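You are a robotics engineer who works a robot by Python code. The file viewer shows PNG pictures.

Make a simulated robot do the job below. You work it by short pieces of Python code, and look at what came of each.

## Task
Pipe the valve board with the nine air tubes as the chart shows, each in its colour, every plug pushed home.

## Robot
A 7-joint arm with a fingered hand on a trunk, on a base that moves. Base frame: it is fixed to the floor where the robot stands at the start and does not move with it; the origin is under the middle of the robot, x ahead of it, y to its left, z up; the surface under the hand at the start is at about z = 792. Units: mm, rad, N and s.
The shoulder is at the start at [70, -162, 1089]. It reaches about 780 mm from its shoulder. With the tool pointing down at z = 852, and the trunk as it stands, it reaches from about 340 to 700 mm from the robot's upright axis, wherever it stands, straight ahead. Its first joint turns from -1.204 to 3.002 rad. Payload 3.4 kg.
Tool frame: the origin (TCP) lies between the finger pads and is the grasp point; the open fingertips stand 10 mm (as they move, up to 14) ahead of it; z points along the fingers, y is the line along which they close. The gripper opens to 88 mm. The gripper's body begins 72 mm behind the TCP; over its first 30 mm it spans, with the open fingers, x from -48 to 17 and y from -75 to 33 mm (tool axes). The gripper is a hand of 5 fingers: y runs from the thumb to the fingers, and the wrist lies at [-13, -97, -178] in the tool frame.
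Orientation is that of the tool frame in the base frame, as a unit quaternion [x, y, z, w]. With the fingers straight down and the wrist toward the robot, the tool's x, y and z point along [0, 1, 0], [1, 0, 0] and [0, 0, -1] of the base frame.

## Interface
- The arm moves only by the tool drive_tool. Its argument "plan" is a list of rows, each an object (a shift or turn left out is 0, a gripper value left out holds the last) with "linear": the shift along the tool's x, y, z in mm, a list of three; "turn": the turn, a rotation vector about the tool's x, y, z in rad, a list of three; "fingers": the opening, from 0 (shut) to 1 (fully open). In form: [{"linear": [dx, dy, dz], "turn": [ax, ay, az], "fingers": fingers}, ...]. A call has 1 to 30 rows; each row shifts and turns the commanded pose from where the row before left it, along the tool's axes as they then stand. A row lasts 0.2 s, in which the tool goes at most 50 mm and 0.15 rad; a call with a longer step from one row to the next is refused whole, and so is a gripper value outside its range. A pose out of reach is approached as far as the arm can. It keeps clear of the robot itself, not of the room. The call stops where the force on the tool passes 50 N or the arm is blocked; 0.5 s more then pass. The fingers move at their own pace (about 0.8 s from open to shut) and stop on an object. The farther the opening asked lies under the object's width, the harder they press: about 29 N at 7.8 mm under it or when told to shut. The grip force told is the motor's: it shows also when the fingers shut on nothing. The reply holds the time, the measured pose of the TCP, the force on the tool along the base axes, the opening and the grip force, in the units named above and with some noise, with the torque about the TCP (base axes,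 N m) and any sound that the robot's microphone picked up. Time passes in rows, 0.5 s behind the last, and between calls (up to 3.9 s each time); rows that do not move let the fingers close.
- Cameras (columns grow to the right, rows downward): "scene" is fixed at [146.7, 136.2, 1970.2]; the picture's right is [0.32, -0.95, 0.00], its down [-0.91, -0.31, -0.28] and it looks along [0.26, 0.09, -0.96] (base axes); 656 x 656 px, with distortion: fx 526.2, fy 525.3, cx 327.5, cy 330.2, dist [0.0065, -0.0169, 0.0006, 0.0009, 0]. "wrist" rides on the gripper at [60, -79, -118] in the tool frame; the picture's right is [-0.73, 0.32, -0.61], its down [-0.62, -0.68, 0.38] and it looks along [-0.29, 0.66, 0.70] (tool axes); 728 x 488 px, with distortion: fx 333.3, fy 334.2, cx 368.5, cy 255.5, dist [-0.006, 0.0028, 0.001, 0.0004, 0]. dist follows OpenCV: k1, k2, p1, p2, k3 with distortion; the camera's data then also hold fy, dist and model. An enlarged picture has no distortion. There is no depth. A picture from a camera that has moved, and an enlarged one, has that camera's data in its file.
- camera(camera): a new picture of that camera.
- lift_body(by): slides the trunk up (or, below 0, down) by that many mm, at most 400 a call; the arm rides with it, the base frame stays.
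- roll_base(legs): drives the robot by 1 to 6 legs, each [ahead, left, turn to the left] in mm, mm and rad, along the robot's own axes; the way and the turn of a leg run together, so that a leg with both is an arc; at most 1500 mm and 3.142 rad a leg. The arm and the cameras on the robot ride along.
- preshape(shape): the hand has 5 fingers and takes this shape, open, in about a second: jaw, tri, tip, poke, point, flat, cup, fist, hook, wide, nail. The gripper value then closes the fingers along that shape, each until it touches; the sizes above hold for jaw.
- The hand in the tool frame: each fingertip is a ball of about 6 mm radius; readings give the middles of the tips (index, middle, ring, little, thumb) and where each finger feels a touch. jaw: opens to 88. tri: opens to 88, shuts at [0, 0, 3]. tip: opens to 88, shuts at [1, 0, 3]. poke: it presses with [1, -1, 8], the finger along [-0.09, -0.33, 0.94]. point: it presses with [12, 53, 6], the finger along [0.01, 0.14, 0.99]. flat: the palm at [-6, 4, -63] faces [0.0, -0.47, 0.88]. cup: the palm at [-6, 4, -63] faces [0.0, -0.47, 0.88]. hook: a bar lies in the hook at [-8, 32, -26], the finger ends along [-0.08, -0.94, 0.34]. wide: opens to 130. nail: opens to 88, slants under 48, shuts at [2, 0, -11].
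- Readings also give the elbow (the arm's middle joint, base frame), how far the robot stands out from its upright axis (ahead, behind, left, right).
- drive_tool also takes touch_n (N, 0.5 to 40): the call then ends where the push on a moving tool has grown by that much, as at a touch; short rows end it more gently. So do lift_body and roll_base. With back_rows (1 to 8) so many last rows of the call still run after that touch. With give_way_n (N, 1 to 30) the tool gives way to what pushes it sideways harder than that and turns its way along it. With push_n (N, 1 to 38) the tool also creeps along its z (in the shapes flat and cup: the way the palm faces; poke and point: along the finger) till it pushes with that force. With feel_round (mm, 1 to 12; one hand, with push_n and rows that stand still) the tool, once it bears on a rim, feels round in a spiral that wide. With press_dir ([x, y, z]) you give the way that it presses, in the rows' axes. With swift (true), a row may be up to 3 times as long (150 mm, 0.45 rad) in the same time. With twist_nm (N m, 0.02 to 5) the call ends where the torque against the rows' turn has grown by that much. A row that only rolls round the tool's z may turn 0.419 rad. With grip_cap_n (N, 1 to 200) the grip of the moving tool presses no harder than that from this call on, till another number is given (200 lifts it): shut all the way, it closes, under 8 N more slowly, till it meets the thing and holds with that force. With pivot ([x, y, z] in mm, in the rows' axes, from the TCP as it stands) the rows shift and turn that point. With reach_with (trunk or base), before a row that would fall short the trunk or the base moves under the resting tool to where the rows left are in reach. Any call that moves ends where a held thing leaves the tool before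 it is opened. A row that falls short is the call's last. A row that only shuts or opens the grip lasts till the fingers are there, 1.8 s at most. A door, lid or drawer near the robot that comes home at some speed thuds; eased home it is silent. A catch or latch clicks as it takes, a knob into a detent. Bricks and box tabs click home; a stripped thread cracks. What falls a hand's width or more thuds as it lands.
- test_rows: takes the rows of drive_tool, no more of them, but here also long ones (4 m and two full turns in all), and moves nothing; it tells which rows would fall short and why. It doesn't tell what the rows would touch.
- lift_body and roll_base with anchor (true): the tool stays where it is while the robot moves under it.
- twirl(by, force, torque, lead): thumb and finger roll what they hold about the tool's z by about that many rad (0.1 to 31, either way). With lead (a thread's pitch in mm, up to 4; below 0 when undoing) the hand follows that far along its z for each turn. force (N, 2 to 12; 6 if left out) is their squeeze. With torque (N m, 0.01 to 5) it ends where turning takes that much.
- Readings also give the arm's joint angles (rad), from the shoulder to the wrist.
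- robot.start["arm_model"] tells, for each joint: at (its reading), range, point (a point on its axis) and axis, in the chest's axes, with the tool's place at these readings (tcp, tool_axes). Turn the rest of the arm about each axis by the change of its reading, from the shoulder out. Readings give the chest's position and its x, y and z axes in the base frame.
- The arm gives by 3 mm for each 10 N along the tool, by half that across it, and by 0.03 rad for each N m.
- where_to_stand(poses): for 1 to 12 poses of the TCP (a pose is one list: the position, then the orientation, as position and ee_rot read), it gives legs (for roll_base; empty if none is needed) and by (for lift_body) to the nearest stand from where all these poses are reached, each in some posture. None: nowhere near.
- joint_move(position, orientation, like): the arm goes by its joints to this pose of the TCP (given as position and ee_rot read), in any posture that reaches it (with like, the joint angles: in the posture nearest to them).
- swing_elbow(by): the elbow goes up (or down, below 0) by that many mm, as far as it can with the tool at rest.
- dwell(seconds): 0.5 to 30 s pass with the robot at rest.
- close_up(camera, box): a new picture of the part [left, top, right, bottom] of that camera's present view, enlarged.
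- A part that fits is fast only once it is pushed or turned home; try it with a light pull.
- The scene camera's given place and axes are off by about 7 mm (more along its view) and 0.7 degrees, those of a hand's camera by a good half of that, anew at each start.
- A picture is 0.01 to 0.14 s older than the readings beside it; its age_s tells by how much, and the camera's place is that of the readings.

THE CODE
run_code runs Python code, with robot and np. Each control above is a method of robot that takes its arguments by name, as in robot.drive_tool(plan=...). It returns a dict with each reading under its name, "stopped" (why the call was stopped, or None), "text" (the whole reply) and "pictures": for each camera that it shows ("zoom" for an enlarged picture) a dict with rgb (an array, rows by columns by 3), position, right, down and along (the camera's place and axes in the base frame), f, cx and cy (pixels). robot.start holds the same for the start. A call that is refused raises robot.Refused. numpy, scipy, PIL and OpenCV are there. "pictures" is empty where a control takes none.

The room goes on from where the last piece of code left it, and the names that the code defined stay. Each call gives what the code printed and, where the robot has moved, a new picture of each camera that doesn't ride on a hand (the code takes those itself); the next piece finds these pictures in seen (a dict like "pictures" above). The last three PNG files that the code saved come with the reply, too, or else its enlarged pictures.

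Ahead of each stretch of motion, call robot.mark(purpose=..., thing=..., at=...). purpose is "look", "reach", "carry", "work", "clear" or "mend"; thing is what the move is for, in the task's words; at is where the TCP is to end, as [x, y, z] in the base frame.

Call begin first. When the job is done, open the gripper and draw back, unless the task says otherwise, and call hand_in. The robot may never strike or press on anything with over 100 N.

Request:
begin()

```text
The code runs in /workdir/runs/start0.
time: 0.0
position: [389.6, 69.9, 1109.3]
ee_rot: [0.707, 0.707, 0.0, -0.001]
force: [-0.2, -0.3, 0.7]
torque: [-0.04, 0.02, 0.02]
opening: 87.6
grip_force: 0.1
shape: jaw
fingertips: [[4.8, 49.1, 2.2], [-8.4, 50.4, 2.4], [-23.1, 50.3, -0.3], [-35.3, 47.2, -15.8], [0.3, -49.4, 1.1]]
joint angles: [2.435, 0.222, -1.71, 1.946, 1.737, -1.41, 1.695]
elbow: [273.9, -203.6, 1319.7]
trunk travel left (down, up): [-575.0, 365.0]
robot x, y, heading: [-1.3, 3.4, 0.0]
stands out: [453.0, 261.0, 261.0, 261.0]
chest position: [0.4, -0.8, 1088.3]
chest axes: [[1.0, 0.0, -0.0005], [0.0, 1.0, 0.0008], [0.0005, -0.0008, 1.0]]
at 0 s; pictures: scene
```

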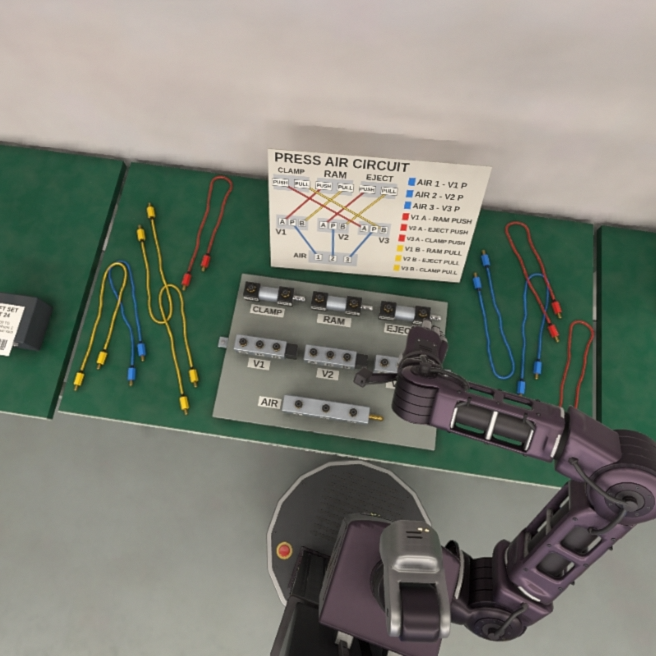

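```python
import numpy as np, cv2, json
from PIL import Image
print({k:v for k,v in robot.start.items() if k not in('pictures','text')})
print({k:(v if k!='rgb' else v.shape) for k,v in robot.start['pictures']['scene'].items()})
def zoom(cam,box,name=None):
    r=robot.close_up(camera=cam,box=box)
    p=r['pictures']['zoom']
    if name: Image.fromarray(p['rgb']).save(name)
    return p
z1=zoom('scene',[260,140,500,300],'a.png')
z2=zoom('scene',[205,260,455,460],'b.png')
w=robot.camera(camera='wrist')['pictures']['wrist']
Image.fromarray(w['rgb']).save('c.png')
print({k:(v if k!='rgb' else v.shape) for k,v in z1.items()})
print({k:(v if k!='rgb' else v.shape) for k,v in w.items()})
```

```text
{'stopped': None, 'time': 0.0, 'position': [389.6, 69.9, 1109.3], 'ee_rot': [0.707, 0.707, 0.0, -0.001], 'force': [-0.2, -0.3, 0.7], 'torque': [-0.04, 0.02, 0.02], 'opening': 87.6, 'grip_force': 0.1, 'shape': 'jaw', 'fingertips': [[4.8, 49.1, 2.2], [-8.4, 50.4, 2.4], [-23.1, 50.3, -0.3], [-35.3, 47.2, -15.8], [0.3, -49.4, 1.1]], 'joint angles': [2.435, 0.222, -1.71, 1.946, 1.737, -1.41, 1.695], 'elbow': [273.9, -203.6, 1319.7], 'trunk travel left (down, up)': [-575.0, 365.0], 'robot x, y, heading': [-1.3, 3.4, 0.0], 'stands out': [453.0, 261.0, 261.0, 261.0], 'chest position': [0.4, -0.8, 1088.3], 'chest axes': [[1.0, 0.0, -0.0005], [0.0, 1.0, 0.0008], [0.0005, -0.0008, 1.0]], 'arm_model': {'at': [2.43404, 0.22235, -1.70955, 1.94604, 1.7373, -1.41005, 1.69541], 'range': [[-1.15192, 2.96706], [-0.40143, 2.56563], [-2.56563, 2.56563], [0.03491, 2.51327], [-2.86234, 2.86234], [-1.41372, 1.41372], [-3.00197, 3.00197]], 'point': [[69.4, -94.3, 0.1], [69.4, -160.8, 0.2], [128.2, -181.2, 68.9], [272.2, -201.2, 231.5], [291.4, -115.1, 235.1], [291.0, 58.8, 199.3], [324.1, 58.8, 155.4]], 'axis':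 [[0.0, -1.0, 0.0008], [0.7603, -0.0005, -0.6496], [0.6336, -0.2199, 0.7417], [-0.7331, 0.1355, 0.6665], [-0.0023, 0.9795, -0.2017], [0.7922, 0.1249, 0.5973], [0.602, 0.0005, -0.7985]], 'slides': [False, False, False, False, False, False, False], 'tcp': [387.9, 71.4, 21.5], 'tool_axes': [[-0.0008, 1.0, 0.0], [1.0, 0.0008, 0.0002], [0.0002, 0.0, -1.0]]}}
{'position': array([ 146.7,  136.2, 1970.2]), 'right': array([ 0.3204, -0.9473,  0.    ]), 'down': array([-0.9103, -0.3079, -0.2768]), 'along': array([ 0.2622,  0.0887, -0.9609]), 'f': 526.2, 'cx': 327.5, 'cy': 330.2, 'fy': 525.3, 'dist': array([ 0.0065, -0.0169,  0.0006,  0.0009,  0.    ]), 'model': 'radial', 'age_s': 0.033, 'rgb': (656, 656, 3)}
{'position': array([ 146.7,  136.2, 1970.2]), 'right': array([ 0.3204, -0.9473,  0.    ]), 'down': array([-0.9103, -0.3079, -0.2768]), 'along': array([ 0.2622,  0.0887, -0.9609]), 'f': 1439.1, 'cx': 184.8, 'cy': 629.9, 'age_s': 0.033, 'rgb': (656, 656, 3)}
{'position': array([ 309.4,  128.3, 1227.6]), 'right': array([ 0.3246, -0.727 ,  0.6051]), 'down': array([-0.6808, -0.6237, -0.384 ]), 'along': array([ 0.6566, -0.2874, -0.6973]), 'f': 333.3, 'cx': 368.5, 'cy': 255.5, 'fy': 334.2, 'dist': array([-0.006 ,  0.0028,  0.001 ,  0.0004,  0.    ]), 'model': 'radial', 'age_s': 0.035, 'rgb': (488, 728, 3)}
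at 0 s; pictures: a.png, b.png, c.png
```

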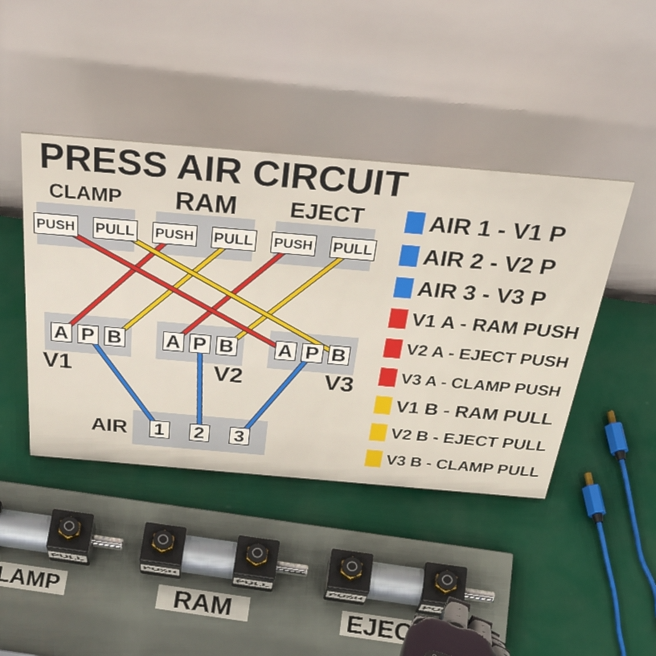

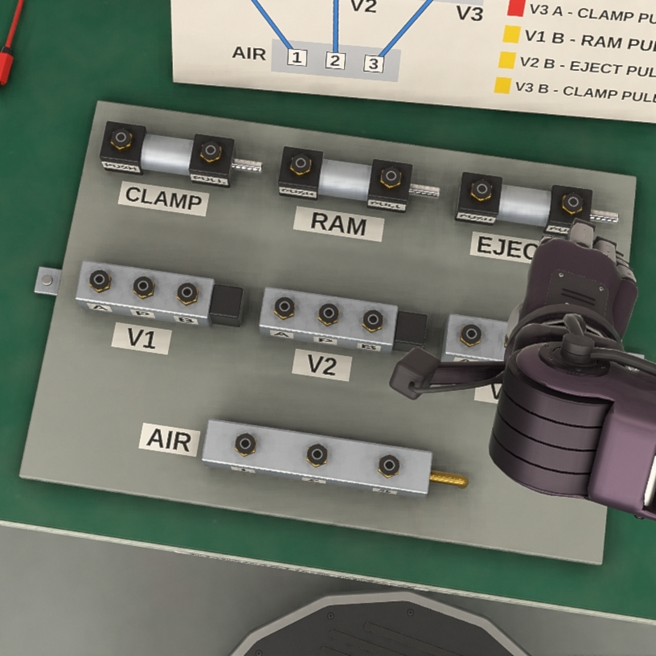

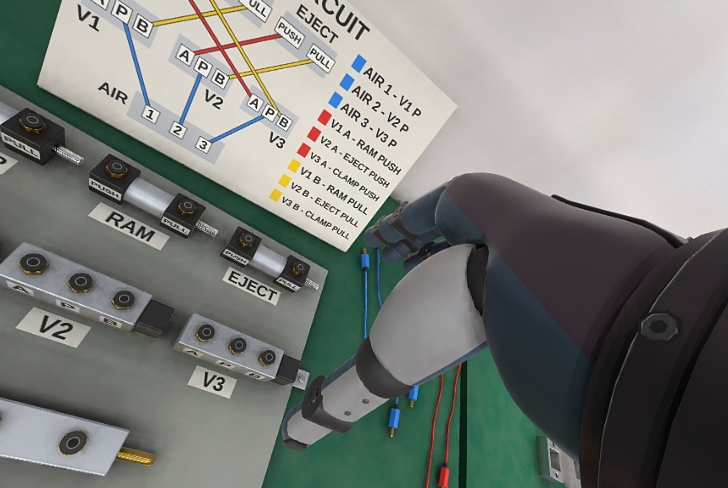

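```python
zl=zoom('scene',[40,170,290,420],'a.png')
zr=zoom('scene',[440,200,656,416],'b.png')
z3=zoom('scene',[230,270,340,380],'c.png')
```

```text
at 0 s; pictures: a.png, b.png, c.png
```

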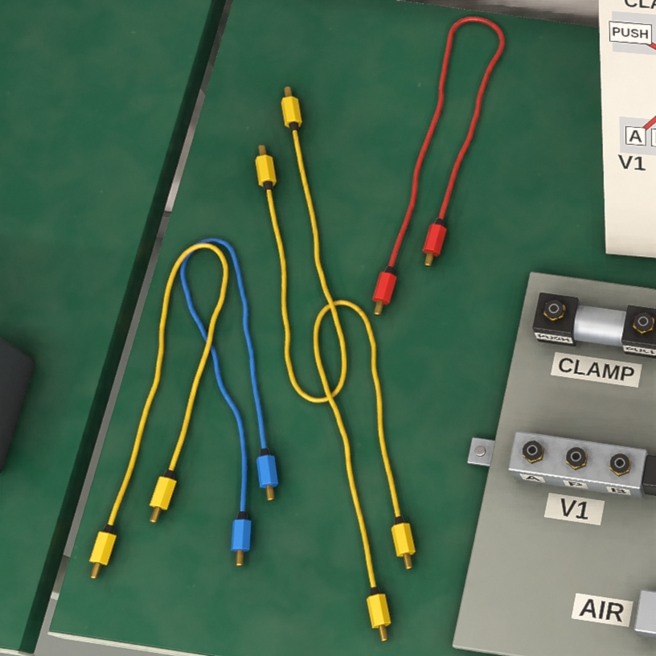

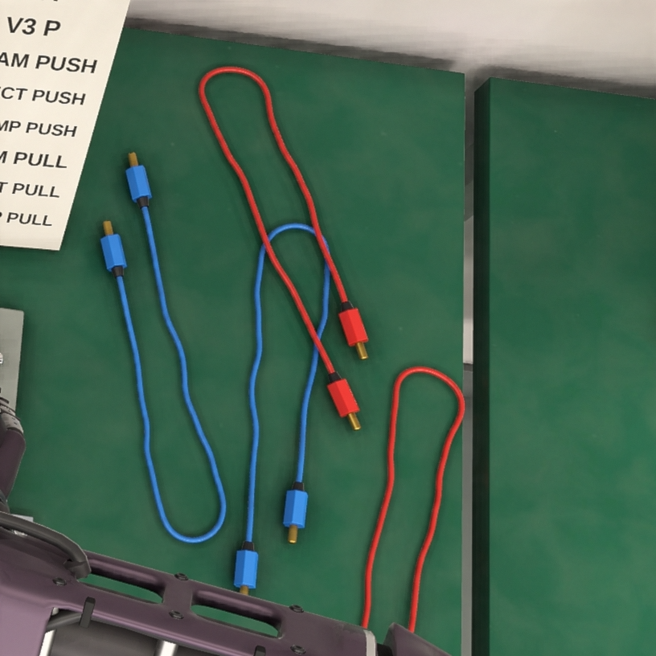

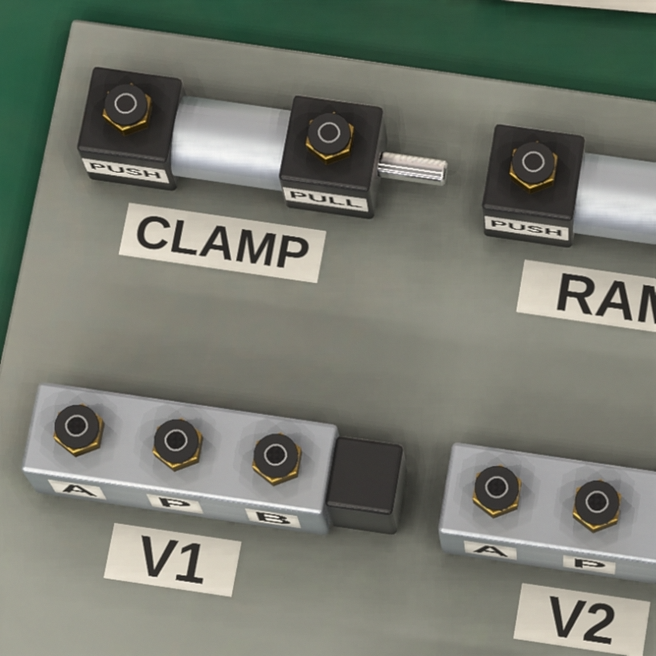

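```python
za=zoom('scene',[60,330,170,440],'a.png')
zb=zoom('wrist',[150,290,330,410],'b.png')
zc=zoom('wrist',[340,370,480,488],'c.png')
for p in (za,zb,zc): print({k:(v if k!='rgb' else v.shape) for k,v in p.items()})
```

```text
{'position': array([ 146.7,  136.2, 1970.2]), 'right': array([ 0.3204, -0.9473,  0.    ]), 'down': array([-0.9103, -0.3079, -0.2768]), 'along': array([ 0.2622,  0.0887, -0.9609]), 'f': 3133.6, 'cx': 1594.2, 'cy': 1.3, 'age_s': 0.033, 'rgb': (656, 656, 3)}
{'position': array([ 309.4,  128.3, 1227.6]), 'right': array([ 0.3246, -0.727 ,  0.6051]), 'down': array([-0.6808, -0.6237, -0.384 ]), 'along': array([ 0.6566, -0.2874, -0.6973]), 'f': 1344.2, 'cx': 883.3, 'cy': -137.7, 'age_s': 0.035, 'rgb': (485, 728, 3)}
{'position': array([ 309.4,  128.3, 1227.6]), 'right': array([ 0.3246, -0.727 ,  0.6051]), 'down': array([-0.6808, -0.6237, -0.384 ]), 'along': array([ 0.6566, -0.2874, -0.6973]), 'f': 1373.1, 'cx': 193.1, 'cy': -470.4, 'age_s': 0.035, 'rgb': (485, 728, 3)}
at 0 s; pictures: a.png, b.png, c.png
```

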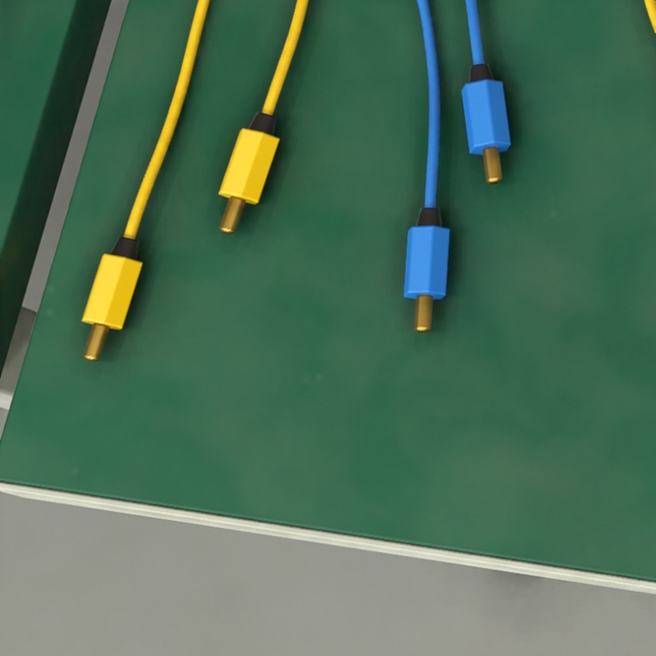

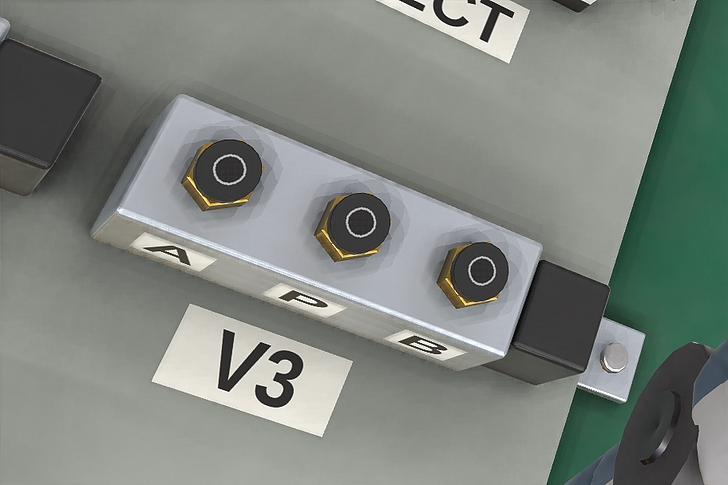

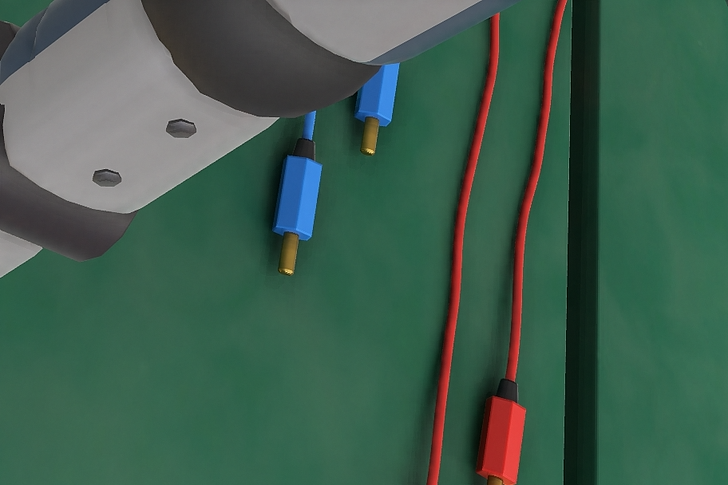

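```python
from scipy.spatial.transform import Rotation as Rot
from scipy.optimize import least_squares
np.set_printoptions(precision=2,suppress=True,linewidth=160)
def camR(p): return np.array([p['right'],p['down'],p['along']])
def ray(p,u,v):
    if 'dist' in p:
        K=np.array([[p['f'],0,p['cx']],[0,p.get('fy',p['f']),p['cy']],[0,0,1.]])
        x,y=cv2.undistortPoints(np.array([[[u,v]]],float),K,np.array(p['dist'],float))[0,0]
    else:
        x=(u-p['cx'])/p['f']; y=(v-p['cy'])/p['f']
    d=camR(p).T@np.array([x,y,1.]); return np.array(p['position'],float),d/np.linalg.norm(d)
def proj(p,X):
    X=np.atleast_2d(X); c=(X-p['position'])@camR(p).T
    x=c[:,0]/c[:,2]; y=c[:,1]/c[:,2]
    if 'dist' in p:
        k1,k2,p1,p2,k3=p['dist']; r2=x*x+y*y; k=1+k1*r2+k2*r2*r2
        x,y=x*k+2*p1*x*y+p2*(r2+2*x*x), y*k+p1*(r2+2*y*y)+2*p2*x*y
    return np.stack([x*p['f']+p['cx'],y*p.get('fy',p['f'])+p['cy']],1)
def onz(p,u,v,z):
    o,d=ray(p,u,v); return o+d*(z-o[2])/d[2]
def tri(rays):
    A=np.zeros((3,3));b=np.zeros(3)
    for o,d in rays:
        M=np.eye(3)-np.outer(d,d);A+=M;b+=M@o
    X=np.linalg.solve(A,b)
    return X,[np.linalg.norm(np.cross(X-o,d)) for o,d in rays]
sp={'CLAMP_PUSH':(121,137),'CLAMP_PULL':(210,150),'RAM_PUSH':(300,163),'RAM_PULL':(391,176),'EJECT_PUSH':(481,189),'EJECT_PULL':(572,202),
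'V1A':(99,279),'V1P':(143,285),'V1B':(187,292),'V2A':(284,306),'V2P':(328,313),'V2B':(373,319),'V3A':(470,333),'AIR1':(245,443),'AIR2':(317,454),'AIR3':(389,465)}
wp={'CLAMP_PULL':(32,121),'RAM_PUSH':(117,167),'RAM_PULL':(187,205),'EJECT_PUSH':(248,239),'EJECT_PULL':(299,267),'V2A':(34,262),'V2P':(81,281),'V2B':(123,298),'V3A':(206,332),'AIR3':(72,441)}
for k in sp:
    if k in wp:
        X,e=tri([ray(z2,*sp[k]),ray(w,*wp[k])]); print(k,X,np.round(e,1))
for k in sp: print(k,onz(z2,*sp[k],825))
print('board',[onz(z2,*q,792) for q in [(97,101),(636,177),(602,564),(20,476)]])
for nm,qs in dict(y1=[(92,358),(104,327),(122,257),(127,238)],b=[(423,331),(425,296),(429,226),(430,208)]).items():
    P=np.array([onz(za,*q,790) for q in qs]);print(nm,P,np.linalg.norm(np.diff(P,axis=0),axis=1))
print(np.linalg.norm(onz(za,406,260,790)-onz(za,448,263,790)),np.linalg.norm(onz(za,416,315,790)-onz(za,432,316,790)))
```

```text
CLAMP_PULL [507.52 359.81 847.42] [0.3 0.3]
RAM_PUSH [519.39 281.34 853.12] [0.5 0.5]
RAM_PULL [528.57 204.22 863.81] [0.9 0.9]
EJECT_PUSH [542.88 129.47 862.03] [1.6 1.6]
EJECT_PULL [561.15  54.57 853.05] [3.6 3.6]
V2A [398.86 253.84 847.37] [2.1 2.1]
V2P [403.11 216.13 856.48] [2.4 2.4]
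V2B [402.84 177.95 884.31] [1.7 1.7]
V3A [413.85 103.25 894.34] [2.1 2.1]
AIR3 [305.87 131.26 796.23] [1.5 1.5]
CLAMP_PUSH [500.67 443.1  825.  ]
CLAMP_PULL [514.39 364.42 825.  ]
RAM_PUSH [528.32 285.34 825.  ]
RAM_PULL [542.45 205.86 825.  ]
EJECT_PUSH [556.22 127.65 825.  ]
EJECT_PULL [570.2   49.04 825.  ]
V1A [373.32 414.44 825.  ]
V1P [380.44 376.8  825.  ]
V1B [386.71 338.95 825.  ]
V2A [401.65 256.31 825.  ]
V2P [407.87 218.8  825.  ]
V2B [415.16 180.86 825.  ]
V3A [429.95  99.13 825.  ]
AIR1 [280.83 248.67 825.  ]
AIR2 [291.34 189.16 825.  ]
AIR3 [301.81 129.91 825.  ]
board [array([536.67, 485.38, 792.  ]), array([623.71,  -1.67, 792.  ]), array([284.96, -63.67, 792.  ]), array([197.19, 423.25, 792.  ])]
y1 [[152.63 740.06 790.  ]
 [164.85 741.03 790.  ]
 [191.57 746.56 790.  ]
 [198.9  748.03 790.  ]] [12.26 27.29  7.47]
b [[202.34 625.39 790.  ]
 [214.91 630.31 790.  ]
 [240.31 640.25 790.  ]
 [246.88 642.84 790.  ]] [13.51 27.27  7.07]
16.240088275358836 6.147222637829759
at 0 s; pictures: none, as the robot has not moved
```

```python
S0=robot.start['pictures']['scene']
def L(p,pts,z=785):
    P=np.array([onz(p,*q,z) for q in pts]); return round(np.linalg.norm(np.diff(P,axis=0),axis=1).sum()),P[0],P[-1]
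print('redL',L(zl,[(391,268),(410,215),(418,165),(438,110),(447,55),(455,25),(475,17),(497,27),(502,50),(485,85),(472,135),(450,185),(442,220)]))
print('yelA',L(zl,[(110,527),(130,475),(143,420),(158,375),(165,300),(180,258),(205,244),(224,262),(225,295),(203,360),(188,425),(172,472)]))
print('bluL',L(zl,[(244,514),(242,430),(220,380),(203,330),(183,280),(192,248),(215,240),(238,260),(246,320),(256,400),(264,450)]))
print('yelB',L(zl,[(268,188),(282,260),(287,350),(298,390),(320,401),(340,385),(342,345),(318,260),(310,200),(295,130)]))
print('yelC',L(zl,[(374,588),(360,515),(345,440),(325,390),(316,335),(330,303),(355,305),(372,340),(380,430),(398,518)]))
print('redR1',L(zr,[(335,376),(300,305),(262,235),(243,178),(215,125),(202,90),(212,72),(240,70),(265,88),(278,140),(305,200),(320,245),(345,303)]))
print('bluR1',L(zr,[(119,275),(135,350),(146,410),(150,480),(165,528),(190,541),(215,532),(222,500),(190,410),(182,355),(165,315),(145,207)]))
print('bluR2',L(zr,[(248,543),(254,400),(259,290),(266,242),(293,226),(320,240),(327,290),(310,380),(301,483)]))
print('table front',[onz(S0,*q,785) for q in [(58,412),(560,488)]],'back',[onz(S0,*q,785) for q in [(130,161),(593,224)]])
print('chart bottom',[onz(S0,*q,785) for q in [(271,267),(460,282)]])
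for z in (900,950,1000): print('chart top',z,[onz(S0,*q,z) for q in [(268,149),(492,167)]])
print('base front',[onz(S0,*q,300) for q in [(355,462),(268,550)]])
zh=zoom('scene',[340,300,480,440],'a.png')
```

```text
redL (518, array([501.79, 610.76, 785.  ]), array([561.67, 584.37, 785.  ]))
yelA (513, array([197.36, 749.04, 785.  ]), array([259.94, 718.96, 785.  ]))
bluL (509, array([245.64, 642.62, 785.  ]), array([304.55, 650.04, 785.  ]))
yelB (515, array([539.52, 752.07, 785.  ]), array([603.22, 752.67, 785.  ]))
yelC (507, array([221.9 , 508.69, 785.  ]), array([285.69, 513.  , 785.  ]))
redR1 (517, array([ 652.95, -245.34,  785.  ]), array([ 714.5 , -240.23,  785.  ]))
bluR1 (516, array([680.35, -66.16, 785.  ]), array([743.35, -71.69, 785.  ]))
bluR2 (499, array([ 502.6 , -210.79,  785.  ]), array([ 560.89, -238.64,  785.  ]))
table front [array([ 95.16, 757.55, 785.  ]), array([ 294.99, -342.06,  785.  ])] back [array([738.58, 875.75, 785.  ]), array([ 942.45, -291.09,  785.  ])]
chart bottom [array([577.72, 426.9 , 785.  ]), array([686.79, -17.55, 785.  ])]
chart top 900 [array([814.53, 509.89, 900.  ]), array([935.54,  -0.09, 900.  ])]
chart top 950 [array([783.33, 492.43, 950.  ]), array([898.68,   6.28, 950.  ])]
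chart top 1000 [array([ 752.13,  474.97, 1000.  ]), array([ 861.83,   12.65, 1000.  ])]
base front [array([228.92,  74.76, 300.  ]), array([-92.98, 240.45, 300.  ])]
at 0 s; pictures: a.png
```

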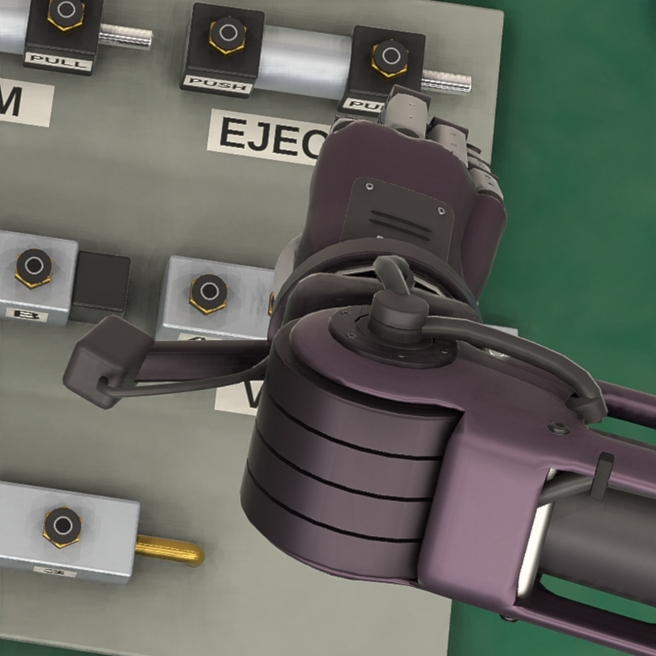

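```python
robot.mark(purpose='reach',thing='plug of the first air tube',at=[390,70,1109])
r=robot.preshape(shape='tip')
print(r['text'])
w1=robot.camera(camera='wrist')['pictures']['wrist']
Image.fromarray(w1['rgb']).save('a.png')
zh=zoom('scene',[340,300,480,440],'b.png')
```

```text
time: 0.9
position: [389.8, 69.9, 1109.2]
ee_rot: [0.707, 0.707, 0.0, -0.001]
force: [0.4, 0.1, -0.8]
torque: [0.01, 0.04, 0.01]
opening: 87.9
grip_force: 0.0
shape: tip
fingertips: [[-0.5, 48.4, 1.9], [-7.0, -2.9, -36.0], [-21.5, -6.2, -41.9], [-30.5, -7.8, -47.6], [0.3, -49.4, 1.1]]
joint angles: [2.433, 0.223, -1.71, 1.946, 1.737, -1.41, 1.695]
elbow: [273.9, -203.6, 1319.7]
trunk travel left (down, up): [-575.0, 365.0]
robot x, y, heading: [-1.3, 3.4, 0.0]
stands out: [446.0, 261.0, 261.0, 261.0]
chest position: [0.3, -0.8, 1088.3]
chest axes: [[1.0, 0.0, -0.0005], [0.0, 1.0, 0.0008], [0.0005, -0.0008, 1.0]]
at 1 s; pictures: scene, a.png, b.png
```

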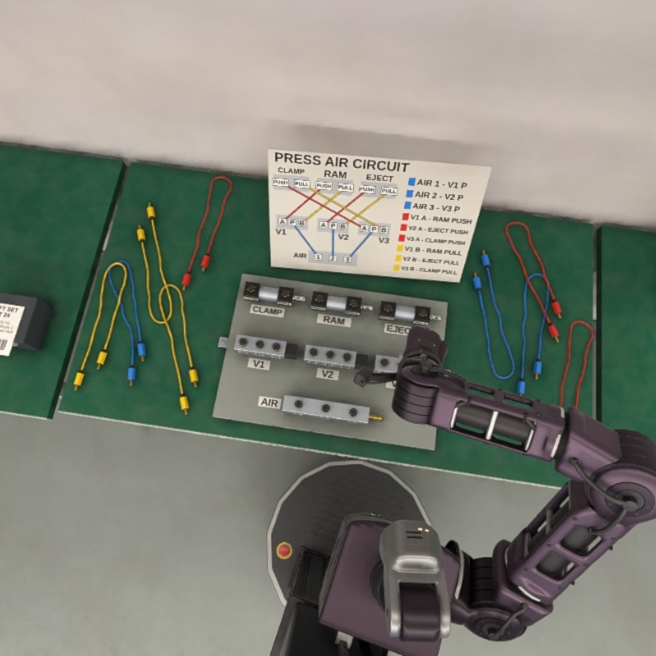

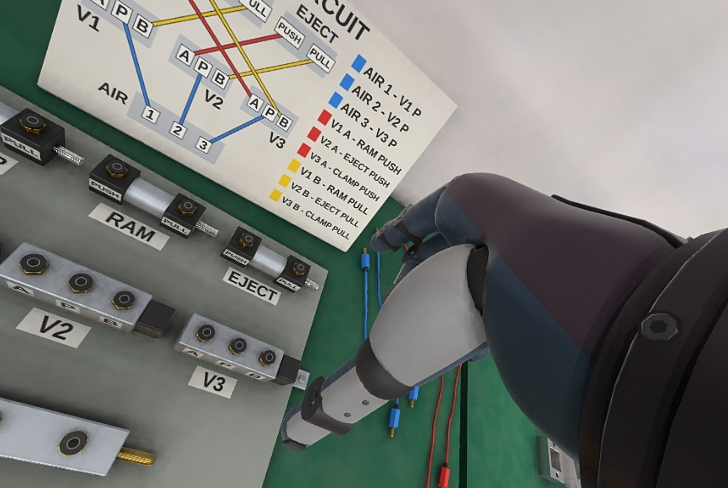

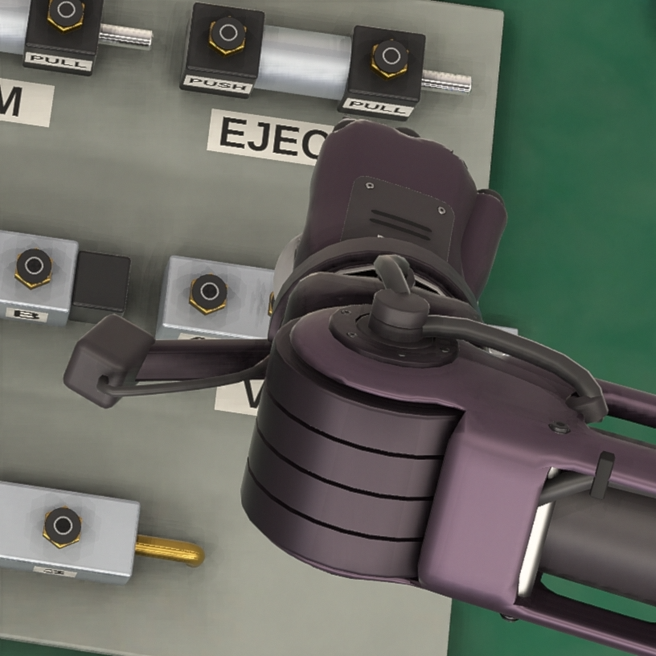

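```python
AM=robot.start['arm_model']
Q0=np.array(AM['at']);RNG=np.array(AM['range']);PT=np.array(AM['point']);AX=np.array(AM['axis']);AX/=np.linalg.norm(AX,axis=1)[:,None]
T0=np.array(AM['tcp']);R0=Rot.from_matrix(np.array(AM['tool_axes']).T).as_matrix()
def rod(a,t):
    K=np.array([[0,-a[2],a[1]],[a[2],0,-a[0]],[-a[1],a[0],0]]);return np.eye(3)+np.sin(t)*K+(1-np.cos(t))*K@K
def fk(q):
    R=np.eye(3);t=np.zeros(3);P=[];A=[]
    for i in range(7):
        P.append(R@PT[i]+t);A.append(R@AX[i])
        Ri=rod(AX[i],q[i]-Q0[i]); t=t+R@(PT[i]-Ri@PT[i]); R=R@Ri
    return R@T0+t,R@R0,np.array(P),np.array(A)
def ik(p,R,q,it=60,qref=None):
    q=np.array(q,float)
    for k in range(it):
        t,Rr,P,A=fk(q)
        e=np.r_[(p-t)/200,Rot.from_matrix(R@Rr.T).as_rotvec()]
        J=np.r_[np.cross(A,t-P).T/200,A.T]
        Ji=J.T@np.linalg.inv(J@J.T+1e-3*np.eye(6))
        dq=Ji@e
        if k<it-10:
            mid=RNG.mean(1);h=(RNG[:,1]-RNG[:,0])/2;s=(q-mid)/h
            g=-0.4*s**7 if qref is None else -0.2*(q-qref)-0.4*s**7
            dq+=(np.eye(7)-Ji@J)@g
        n=np.abs(dq).max()
        if n>0.4:dq*=0.4/n
        q=np.clip(q+dq,RNG[:,0],RNG[:,1])
    t,Rr,P,A=fk(q)
    err=np.linalg.norm(np.r_[(p-t),200*Rot.from_matrix(R@Rr.T).as_rotvec()])
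    return q,err,min((q-RNG[:,0]).min(),(RNG[:,1]-q).min())
print(np.linalg.norm(PT[3]-PT[1]),np.linalg.norm(PT[5]-PT[3]),R0.T@(PT[5]-T0),R0.T@AX[6])
for q4 in (0.035,0.2,0.4,0.6,1.0,2.5):
    q=Q0.copy();q[3]=q4;P=fk(q)[2];print(q4,np.linalg.norm(P[5]-P[1]))
# ring detector
def zoom_at(cam,base,X,half_mm,maxz=6):
    uv=proj(base,X)[0]; H,W=base['rgb'].shape[:2]
    d=(np.array(X)-base['position'])@base['along']
    hh=max(half_mm*base['f']/d*1.3,H/maxz/2); hw=hh*W/H
    l=np.clip(uv[0]-hw,0,max(W-2*hw,0)); t=np.clip(uv[1]-hh,0,max(H-2*hh,0))
    r=robot.close_up(camera=cam,box=[int(l),int(t),int(min(W,l+2*hw)),int(min(H,t+2*hh))])
    return r['pictures']['zoom']
def rectify(p,C,half,res,ex=(0,-1,0),ey=(-1,0,0)):
    hx,hy=(half,half) if np.isscalar(half) else half
    gx=np.arange(-hx,hx+1e-6,res);gy=np.arange(-hy,hy+1e-6,res);U,V=np.meshgrid(gx,gy)
    X=np.array(C)+U[...,None]*np.array(ex)+V[...,None]*np.array(ey)
    uv=proj(p,X.reshape(-1,3)).reshape(len(gy),len(gx),2).astype(np.float32)
    return cv2.remap(p['rgb'],uv[...,0],uv[...,1],cv2.INTER_LINEAR),X
def find_ring(p,C,search=12,res=0.15,r0=3.7):
    im,X=rectify(p,C,search+7,res); g=im.astype(np.float32).mean(2)
    best=None
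    for rr in (r0*0.92,r0,r0*1.08):
        n=int(6.0/res);yy,xx=np.mgrid[-n:n+1,-n:n+1]*res;rad=np.hypot(xx,yy)
        T=np.exp(-((rad-rr)/0.45)**2).astype(np.float32);M=(rad<6.0).astype(np.float32)
        T=(T-(T*M).sum()/M.sum())*M;T/=np.linalg.norm(T)
        num=cv2.matchTemplate(g,T,cv2.TM_CCORR);s1=cv2.matchTemplate(g,M,cv2.TM_CCORR);s2=cv2.matchTemplate(g*g,M,cv2.TM_CCORR)
        sc=num/np.sqrt(np.maximum(s2-s1*s1/M.sum(),M.sum()*9))
        i,j=np.unravel_index(np.argmax(sc),sc.shape)
        if best is None or sc[i,j]>best[0]: best=(sc[i,j],i,j,rr,sc)
    s,i,j,rr,sc=best;di=dj=0
    if 0<i<sc.shape[0]-1 and 0<j<sc.shape[1]-1:
        di=0.5*(sc[i-1,j]-sc[i+1,j])/(sc[i-1,j]-2*s+sc[i+1,j]);dj=0.5*(sc[i,j-1]-sc[i,j+1])/(sc[i,j-1]-2*s+sc[i,j+1])
    P=X[i+n,j+n]+di*(X[1,0]-X[0,0])+dj*(X[0,1]-X[0,0])
    return P,s,rr,im
PORT={k:onz(z2,*sp[k],830) for k in sp}
PORT['V3P']=PORT['V3A']+(PORT['V2P']-PORT['V2A']);PORT['V3B']=PORT['V3A']+(PORT['V2B']-PORT['V2A'])
S1=seen['scene']
OBS=[]  # (kind, view id, name, normalized cam coords, nominal pos, nominal R)
def addobs(kind,vid,name,p,P):
    c=camR(p)@(P-p['position']); OBS.append((kind,vid,name,c[:2]/c[2],np.array(p['position']),camR(p)))
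for k in sp:
    z=zoom_at('scene',S1,PORT[k],20);P,s,rr,im=find_ring(z,PORT[k],5)
    print(k,P,round(s,2),round(rr,2)); addobs('s',0,k,z,P)
for k in PORT:
    uv=proj(w1,PORT[k])[0]
    if 15<uv[0]<710 and 15<uv[1]<475:
        z=zoom_at('wrist',w1,PORT[k],25);P,s,rr,im=find_ring(z,PORT[k],14)
        print('w',k,P-PORT[k],round(s,2),round(rr,2))
        if s>0.6: addobs('w',0,k,z,P)
r=robot.camera(camera='wrist');print(r.keys(),r['text'])
```

```text
310.25745760577615 262.660008375847 [ -12.52  -96.87 -177.82] [0.  0.6 0.8]
0.035 570.9621854634483
0.2 572.9174130257243
0.4 570.0993623006957
0.6 561.625270535963
1.0 528.1122192570239
2.5 238.2468563885985
CLAMP_PUSH [499.   441.97 830.  ] 0.93 4.0
CLAMP_PULL [513.03 363.12 830.  ] 0.93 4.0
RAM_PUSH [527.07 284.34 830.  ] 0.93 4.0
RAM_PULL [541.04 205.63 830.  ] 0.93 4.0
EJECT_PUSH [555.04 127.01 830.  ] 0.92 4.0
EJECT_PULL [569.01  48.41 830.  ] 0.93 3.7
V1A [372.21 413.04 830.  ] 0.92 4.0
V1P [378.94 375.61 830.  ] 0.92 4.0
V1B [385.66 338.1  830.  ] 0.92 4.0
V2A [400.52 255.55 830.  ] 0.92 4.0
V2P [407.1  217.94 830.  ] 0.91 4.0
V2B [413.89 180.73 830.  ] 0.91 4.0
V3A [428.58  98.   830.  ] 0.91 4.0
AIR1 [279.99 247.88 830.  ] 0.91 4.0
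AIR2 [290.67 188.92 830.  ] 0.91 4.0
AIR3 [301.29 129.86 830.  ] 0.9 4.0
w CLAMP_PULL [5.66 7.84 0.  ] 0.91 4.0
w RAM_PUSH [7.1  6.49 0.  ] 0.91 4.0
w RAM_PULL [8.35 5.63 0.  ] 0.9 4.0
w EJECT_PUSH [9.96 3.68 0.  ] 0.9 4.0
w EJECT_PULL [11.4   2.16  0.  ] 0.92 4.0
w V2A [4.45 4.16 0.  ] 0.91 4.0
w V2P [5.58 3.56 0.  ] 0.91 4.0
w V2B [5.61 3.39 0.  ] 0.9 4.0
w V3A [7.15 0.92 0.  ] 0.91 4.0
w AIR3 [4.52 0.92 0.  ] 0.89 4.0
w V3P [8.23 0.37 0.  ] 0.9 4.0
w V3B [8.29 0.25 0.  ] 0.9 4.0
dict_keys(['stopped', 'text', 'taken', 'pictures']) taken
at 1 s; pictures: 041_zoom.png, 042_zoom.png, 043_zoom.png
```

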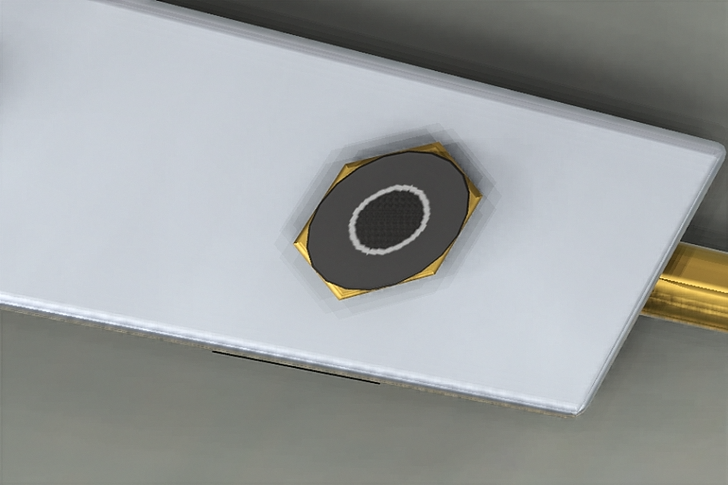

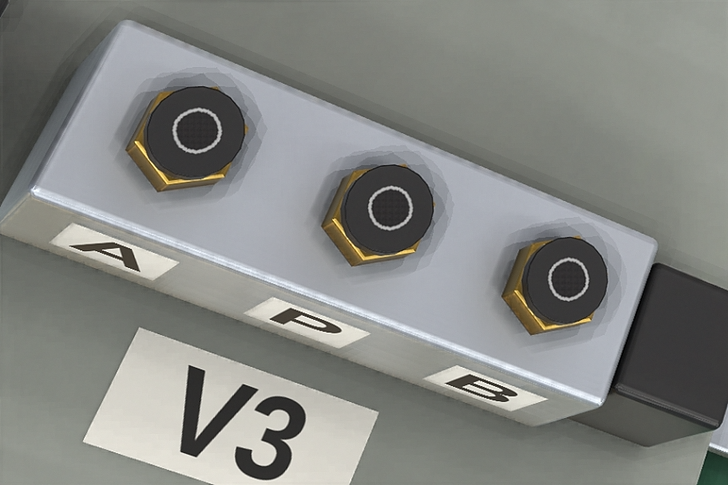

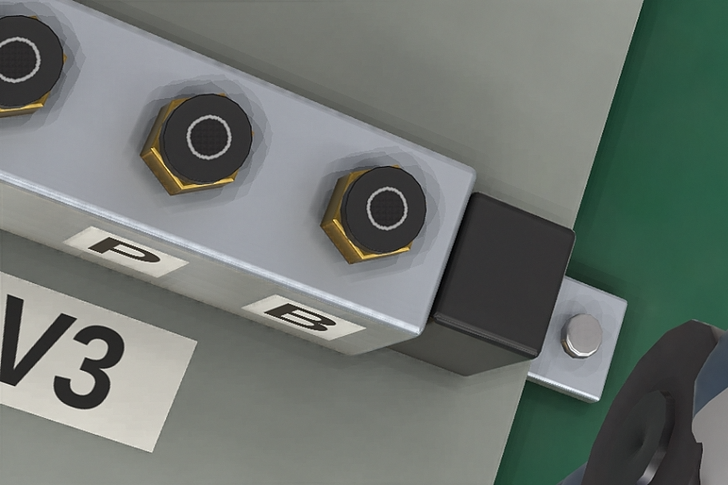

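```python
zb_=zoom('scene',[240,420,476,656],'a.png')
for z in (1000,1100,1200): print(z,[onz(S1,*q,z) for q in [(345,517),(400,514),(330,620)]])
for z in (150,250,350): print(z,[onz(S1,*q,z) for q in [(355,462),(268,550),(284,550),(300,548)]])
z_=zoom('scene',[0,130,300,430],'b.png')
z_=zoom('scene',[506,200,656,350],'c.png')
```

```text
1000 [array([ 100.45,   88.55, 1000.  ]), array([ 135.89,   -0.59, 1000.  ]), array([ -60.57,   61.99, 1000.  ])]
1100 [array([ 105.22,   93.46, 1100.  ]), array([ 137.  ,   13.51, 1100.  ]), array([ -39.2 ,   69.64, 1100.  ])]
1200 [array([ 109.98,   98.38, 1200.  ]), array([ 138.12,   27.61, 1200.  ]), array([ -17.84,   77.29, 1200.  ])]
150 [array([236.31,  69.25, 150.  ]), array([-114.5 ,  249.81,  150.  ]), array([-98.01, 201.15, 150.  ]), array([-75.89, 154.49, 150.  ])]
250 [array([231.39,  72.92, 250.  ]), array([-100.15,  243.57,  250.  ]), array([-84.57, 197.58, 250.  ]), array([-63.66, 153.48, 250.  ])]
350 [array([226.46,  76.6 , 350.  ]), array([-85.8 , 237.33, 350.  ]), array([-71.12, 194.01, 350.  ]), array([-51.44, 152.48, 350.  ])]
at 1 s; pictures: a.png, b.png, c.png
```

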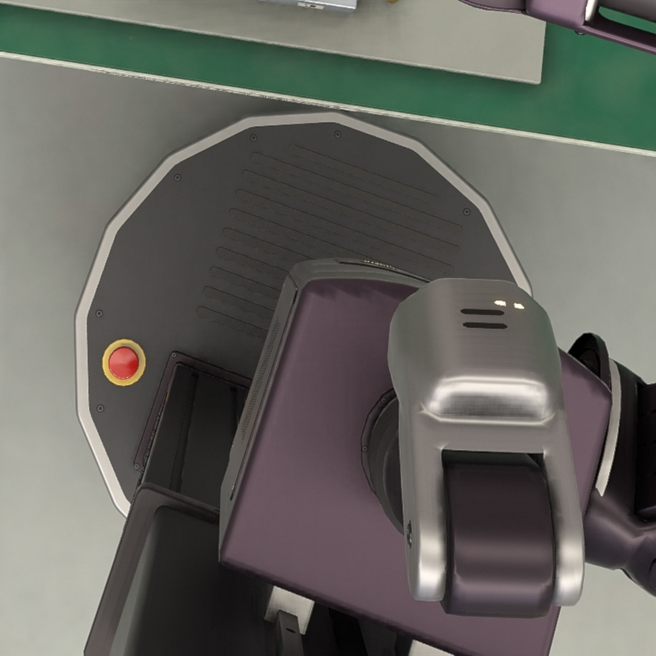

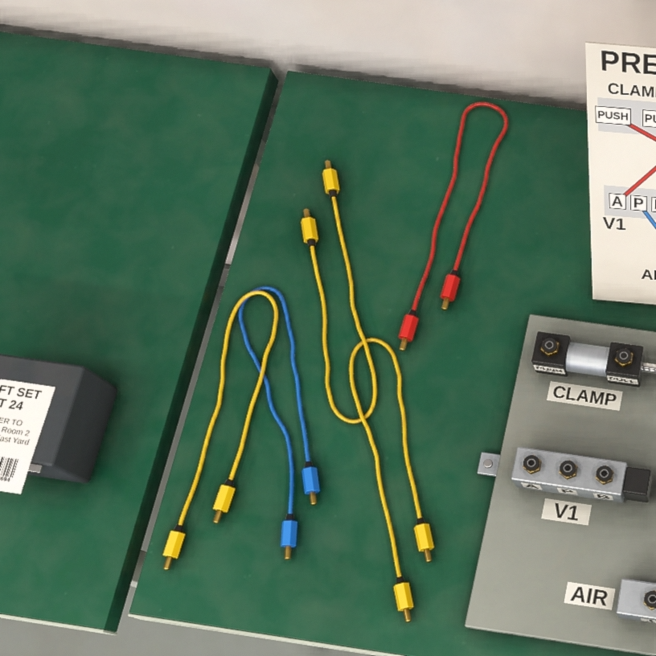

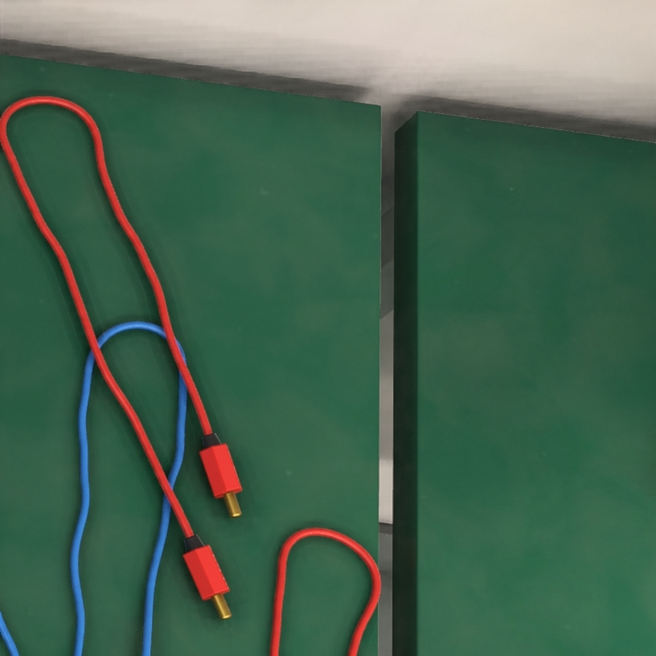

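```python
SH=PT[1].copy();EL=PT[3].copy();WR=PT[5].copy();WT=R0.T@(WR-T0)
def vrod(a,t):
    K=np.array([[0,-a[2],a[1]],[a[2],0,-a[0]],[-a[1],a[0],0]]);t=np.asarray(t)[...,None,None]
    return np.eye(3)+np.sin(t)*K+(1-np.cos(t))*(K@K)
def sang(a,u,v):
    u=u-(u@a)[...,None]*a;v=v-(v@a)[...,None]*a
    return np.arctan2(np.cross(u,v)@a,(u*v).sum(-1))
def daven(R,a,b,c,sg):
    A=a@c;B=a@np.cross(b,c);m=(R@c)@a
    be=np.arctan2(B,A)+sg*np.arccos(np.clip(m/np.hypot(A,B),-1,1))
    Rb=vrod(b,be);al=sang(a,Rb@c,R@c);ga=-sang(c,np.swapaxes(Rb,-1,-2)@a,np.swapaxes(R,-1,-2)@a)
    return np.stack([al,be,ga],-1)
_q4=np.linspace(0.22,2.513,300);_d4=np.array([np.linalg.norm(EL+rod(AX[3],x-Q0[3])@(WR-EL)-SH) for x in _q4])
SW=np.linspace(-np.pi,np.pi,72,endpoint=False)
def aik(p,R):
    "p,R in chest frame -> Q(n,7), margin(n), elbow(n,3)"
    W=p+R@WT-SH;d=np.linalg.norm(W)
    if d>_d4[0] or d<_d4[-1]: return np.zeros((0,7)),np.zeros(0),np.zeros((0,3))
    q4=np.interp(-d,-_d4,_q4);R4=rod(AX[3],q4-Q0[3]);w=EL+R4@(WR-EL)-SH;n=W/d;w/=np.linalg.norm(w)
    ax=np.cross(w,n);Ra=rod(ax/np.linalg.norm(ax),np.arctan2(np.linalg.norm(ax),w@n))
    Rs=vrod(n,SW)@Ra;E=SH+Rs@(EL-SH);Rw=np.swapaxes(Rs@R4,-1,-2)@(R@R0.T);Q=[]
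    for s1 in(1,-1):
        a=daven(Rs,AX[0],AX[1],AX[2],s1)
        for s2 in(1,-1):
            b=daven(Rw,AX[4],AX[5],AX[6],s2);Q.append(np.c_[a,np.full(len(SW),q4-Q0[3]),b]+Q0)
    Q=np.vstack(Q);mid=RNG.mean(1);Q=(Q-mid+np.pi)%(2*np.pi)-np.pi+mid
    m=np.minimum(Q-RNG[:,0],RNG[:,1]-Q);m[:,3]=min(q4-0.45,RNG[3,1]-q4);m=m.min(1);E=np.tile(E,(4,1));k=m>0
    return Q[k],m[k],E[k]
Q,m,E=aik(*fk(Q0+0.1)[:2]);print(len(Q),np.abs(Q-Q0-0.1).max(1).min(),max(np.linalg.norm(fk(q)[0]-fk(Q0+0.1)[0]) for q in Q))
TH=np.radians(10.1)
def Rz(t): return rod(np.array([0,0,1.]),t)
ORG=np.array([407.1,217.9,0])-Rz(TH)@np.array([210,0,0])   # table frame: x from front edge, y left of V2P
def t2b(p): return ORG+Rz(TH)@np.array(p,float)
def b2t(p): return Rz(-TH)@(np.array(p,float)-ORG)
UP=np.array([0,0,1.])
def hd(deg): return np.array([np.cos(np.radians(deg)),np.sin(np.radians(deg)),0])
def Rpick(h,a,case=1):
    "pin heading h (deg), a = angle tool z to pin"
    d=hd(h);a=np.radians(a);z=np.cos(a)*d-np.sin(a)*UP;x=(np.sin(a)*d+np.cos(a)*UP)*(1 if case==1 else -1)
    return np.c_[x,np.cross(z,x),z]
def Rins(lam,a,case=1):
    h=hd(lam);a=np.radians(a);z=-np.cos(a)*UP-np.sin(a)*h;x=(-np.sin(a)*UP+np.cos(a)*h)*(1 if case==1 else -1)
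    return np.c_[x,np.cross(z,x),z]
def reach(p,R,st):
    "table frame; st=(x,y,psi deg,chest z)"
    Rc=Rz(np.radians(st[2]));c=np.array([st[0],st[1],st[3]])
    Q,m,E=aik(Rc.T@(np.array(p)-c),Rc.T@R)
    if not len(m): return -1,None,None
    Ew=E@Rc.T+c
    ok=(Ew[:,2]>900)&~((np.abs(E[:,1])<170)&(E[:,0]<210))
    if not ok.any(): return -1,None,None
    i=np.argmax(np.where(ok,m,-9));return m[i],Q[i],Ew[i]
PL={'yelA1':(72,557,178),'yelA2':(135,519,178),'bluL1':(109,442,192),'bluL2':(168,438,198),'yelC1':(61,316,195),'yelC2':(125,307,198),'redL1':(354,374,172),'redL2':(408,336,172),'yelB1':(455,504,10),'yelB2':(518,493,10),
'bluR1a':(449,-325,12),'bluR1b':(510,-341,12),'bluR2a':(208,-437,185),'bluR2b':(261,-476,180),'redR1a':(351,-509,208),'redR1b':(413,-514,208),'redR2':(120,-530,180)}
import time,itertools
t0=time.time()
for k,(v,l,h) in PL.items():
  for case,a in((1,48),(2,45)):
    best=[]
    for dl in range(-600,501,100):
        for psi in(-30,0,30,60):
            for cz in(1090,1200,1320):
                m=reach((v,l,793),Rpick(h,a,case),(-215,l+dl,psi,cz))[0]
                if m>0: best.append((round(m,2),dl,psi,cz))
    best.sort(reverse=True);print(k,case,len(best),[(float(b[0]),)+b[1:] for b in best[:3]])
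print(time.time()-t0)
z_=zoom('scene',[140,270,200,330],'a.png');z_=zoom('scene',[90,250,150,320],'b.png');z_=zoom('scene',[505,260,565,330],'c.png')
```

```text
16 0.008549826122077026 0.08499176945023489
yelA1 1 69 [(0.9, -100, 60, 1320), (0.89, -200, 60, 1320), (0.88, -400, 60, 1090)]
yelA1 2 52 [(0.73, 400, 60, 1090), (0.65, 300, 60, 1320), (0.62, 500, 30, 1090)]
yelA2 1 52 [(0.86, -200, 60, 1200), (0.78, -100, 60, 1200), (0.76, -300, 60, 1090)]
yelA2 2 44 [(0.73, 400, 60, 1090), (0.66, 400, 60, 1200), (0.61, 300, 60, 1090)]
bluL1 1 51 [(0.78, -200, 60, 1200), (0.76, -100, 60, 1200), (0.75, -300, 60, 1200)]
bluL1 2 42 [(0.68, 500, 30, 1090), (0.67, 400, 60, 1090), (0.66, 500, 60, 1200)]
bluL2 1 34 [(0.5, -100, 60, 1200), (0.5, -200, 60, 1200), (0.47, -300, 60, 1090)]
bluL2 2 44 [(0.71, 500, 30, 1090), (0.7, 500, 60, 1090), (0.68, 400, 60, 1090)]
yelC1 1 65 [(0.78, -100, 60, 1320), (0.77, -200, 60, 1320), (0.72, -200, 60, 1200)]
yelC1 2 50 [(0.82, 500, 60, 1090), (0.73, 400, 60, 1320), (0.72, 400, 60, 1200)]
yelC2 1 46 [(0.66, -200, 60, 1200), (0.63, -100, 60, 1200), (0.59, -300, 60, 1200)]
yelC2 2 45 [(0.73, 500, 60, 1090), (0.7, 500, 30, 1090), (0.65, 500, 60, 1200)]
redL1 1 2 [(0.18, -200, 60, 1090), (0.11, -100, 60, 1090)]
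redL1 2 0 []
redL2 1 0 []
redL2 2 0 []
yelB1 1 45 [(0.78, 400, 60, 1090), (0.74, 300, 60, 1200), (0.7, 400, 30, 1090)]
yelB1 2 31 [(1.03, 0, 30, 1090), (0.98, -100, 30, 1090), (0.95, 100, 30, 1090)]
yelB2 1 25 [(0.71, 200, 60, 1090), (0.69, 100, 60, 1200), (0.69, 100, 60, 1090)]
yelB2 2 14 [(0.85, -100, 60, 1090), (0.79, 0, 60, 1090), (0.78, -200, 60, 1090)]
bluR1a 1 48 [(0.8, 400, 60, 1090), (0.75, 300, 60, 1200), (0.68, 300, 60, 1090)]
bluR1a 2 33 [(1.03, 0, 30, 1090), (0.99, -100, 30, 1090), (0.96, -300, 60, 1090)]
bluR1b 1 26 [(0.72, 300, 60, 1090), (0.72, 200, 60, 1200), (0.7, 200, 60, 1090)]
bluR1b 2 16 [(0.88, -100, 60, 1090), (0.81, 0, 60, 1090), (0.81, -200, 60, 1090)]
bluR2a 1 27 [(0.55, -200, 60, 1200), (0.54, -200, 60, 1090), (0.54, -300, 60, 1090)]
bluR2a 2 38 [(0.68, 400, 60, 1090), (0.53, 300, 60, 1090), (0.51, 200, 60, 1090)]
bluR2b 1 17 [(0.45, -300, 60, 1090), (0.44, -200, 60, 1090), (0.4, -200, 60, 1200)]
bluR2b 2 18 [(0.41, 300, 60, 1090), (0.41, 200, 60, 1090), (0.36, 400, 60, 1090)]
redR1a 1 0 []
redR1a 2 15 [(0.56, 300, 60, 1090), (0.49, 400, 30, 1090), (0.49, 300, 30, 1090)]
redR1b 1 0 []
redR1b 2 3 [(0.34, 200, 60, 1090), (0.26, 300, 60, 1090), (0.2, 100, 60, 1090)]
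redR2 1 55 [(0.83, -200, 60, 1200), (0.74, -100, 60, 1200), (0.73, -300, 60, 1090)]
redR2 2 46 [(0.72, 400, 60, 1090), (0.66, 400, 60, 1200), (0.62, 400, 30, 1090)]
5.651661157608032
at 1 s; pictures: a.png, b.png, c.png
```

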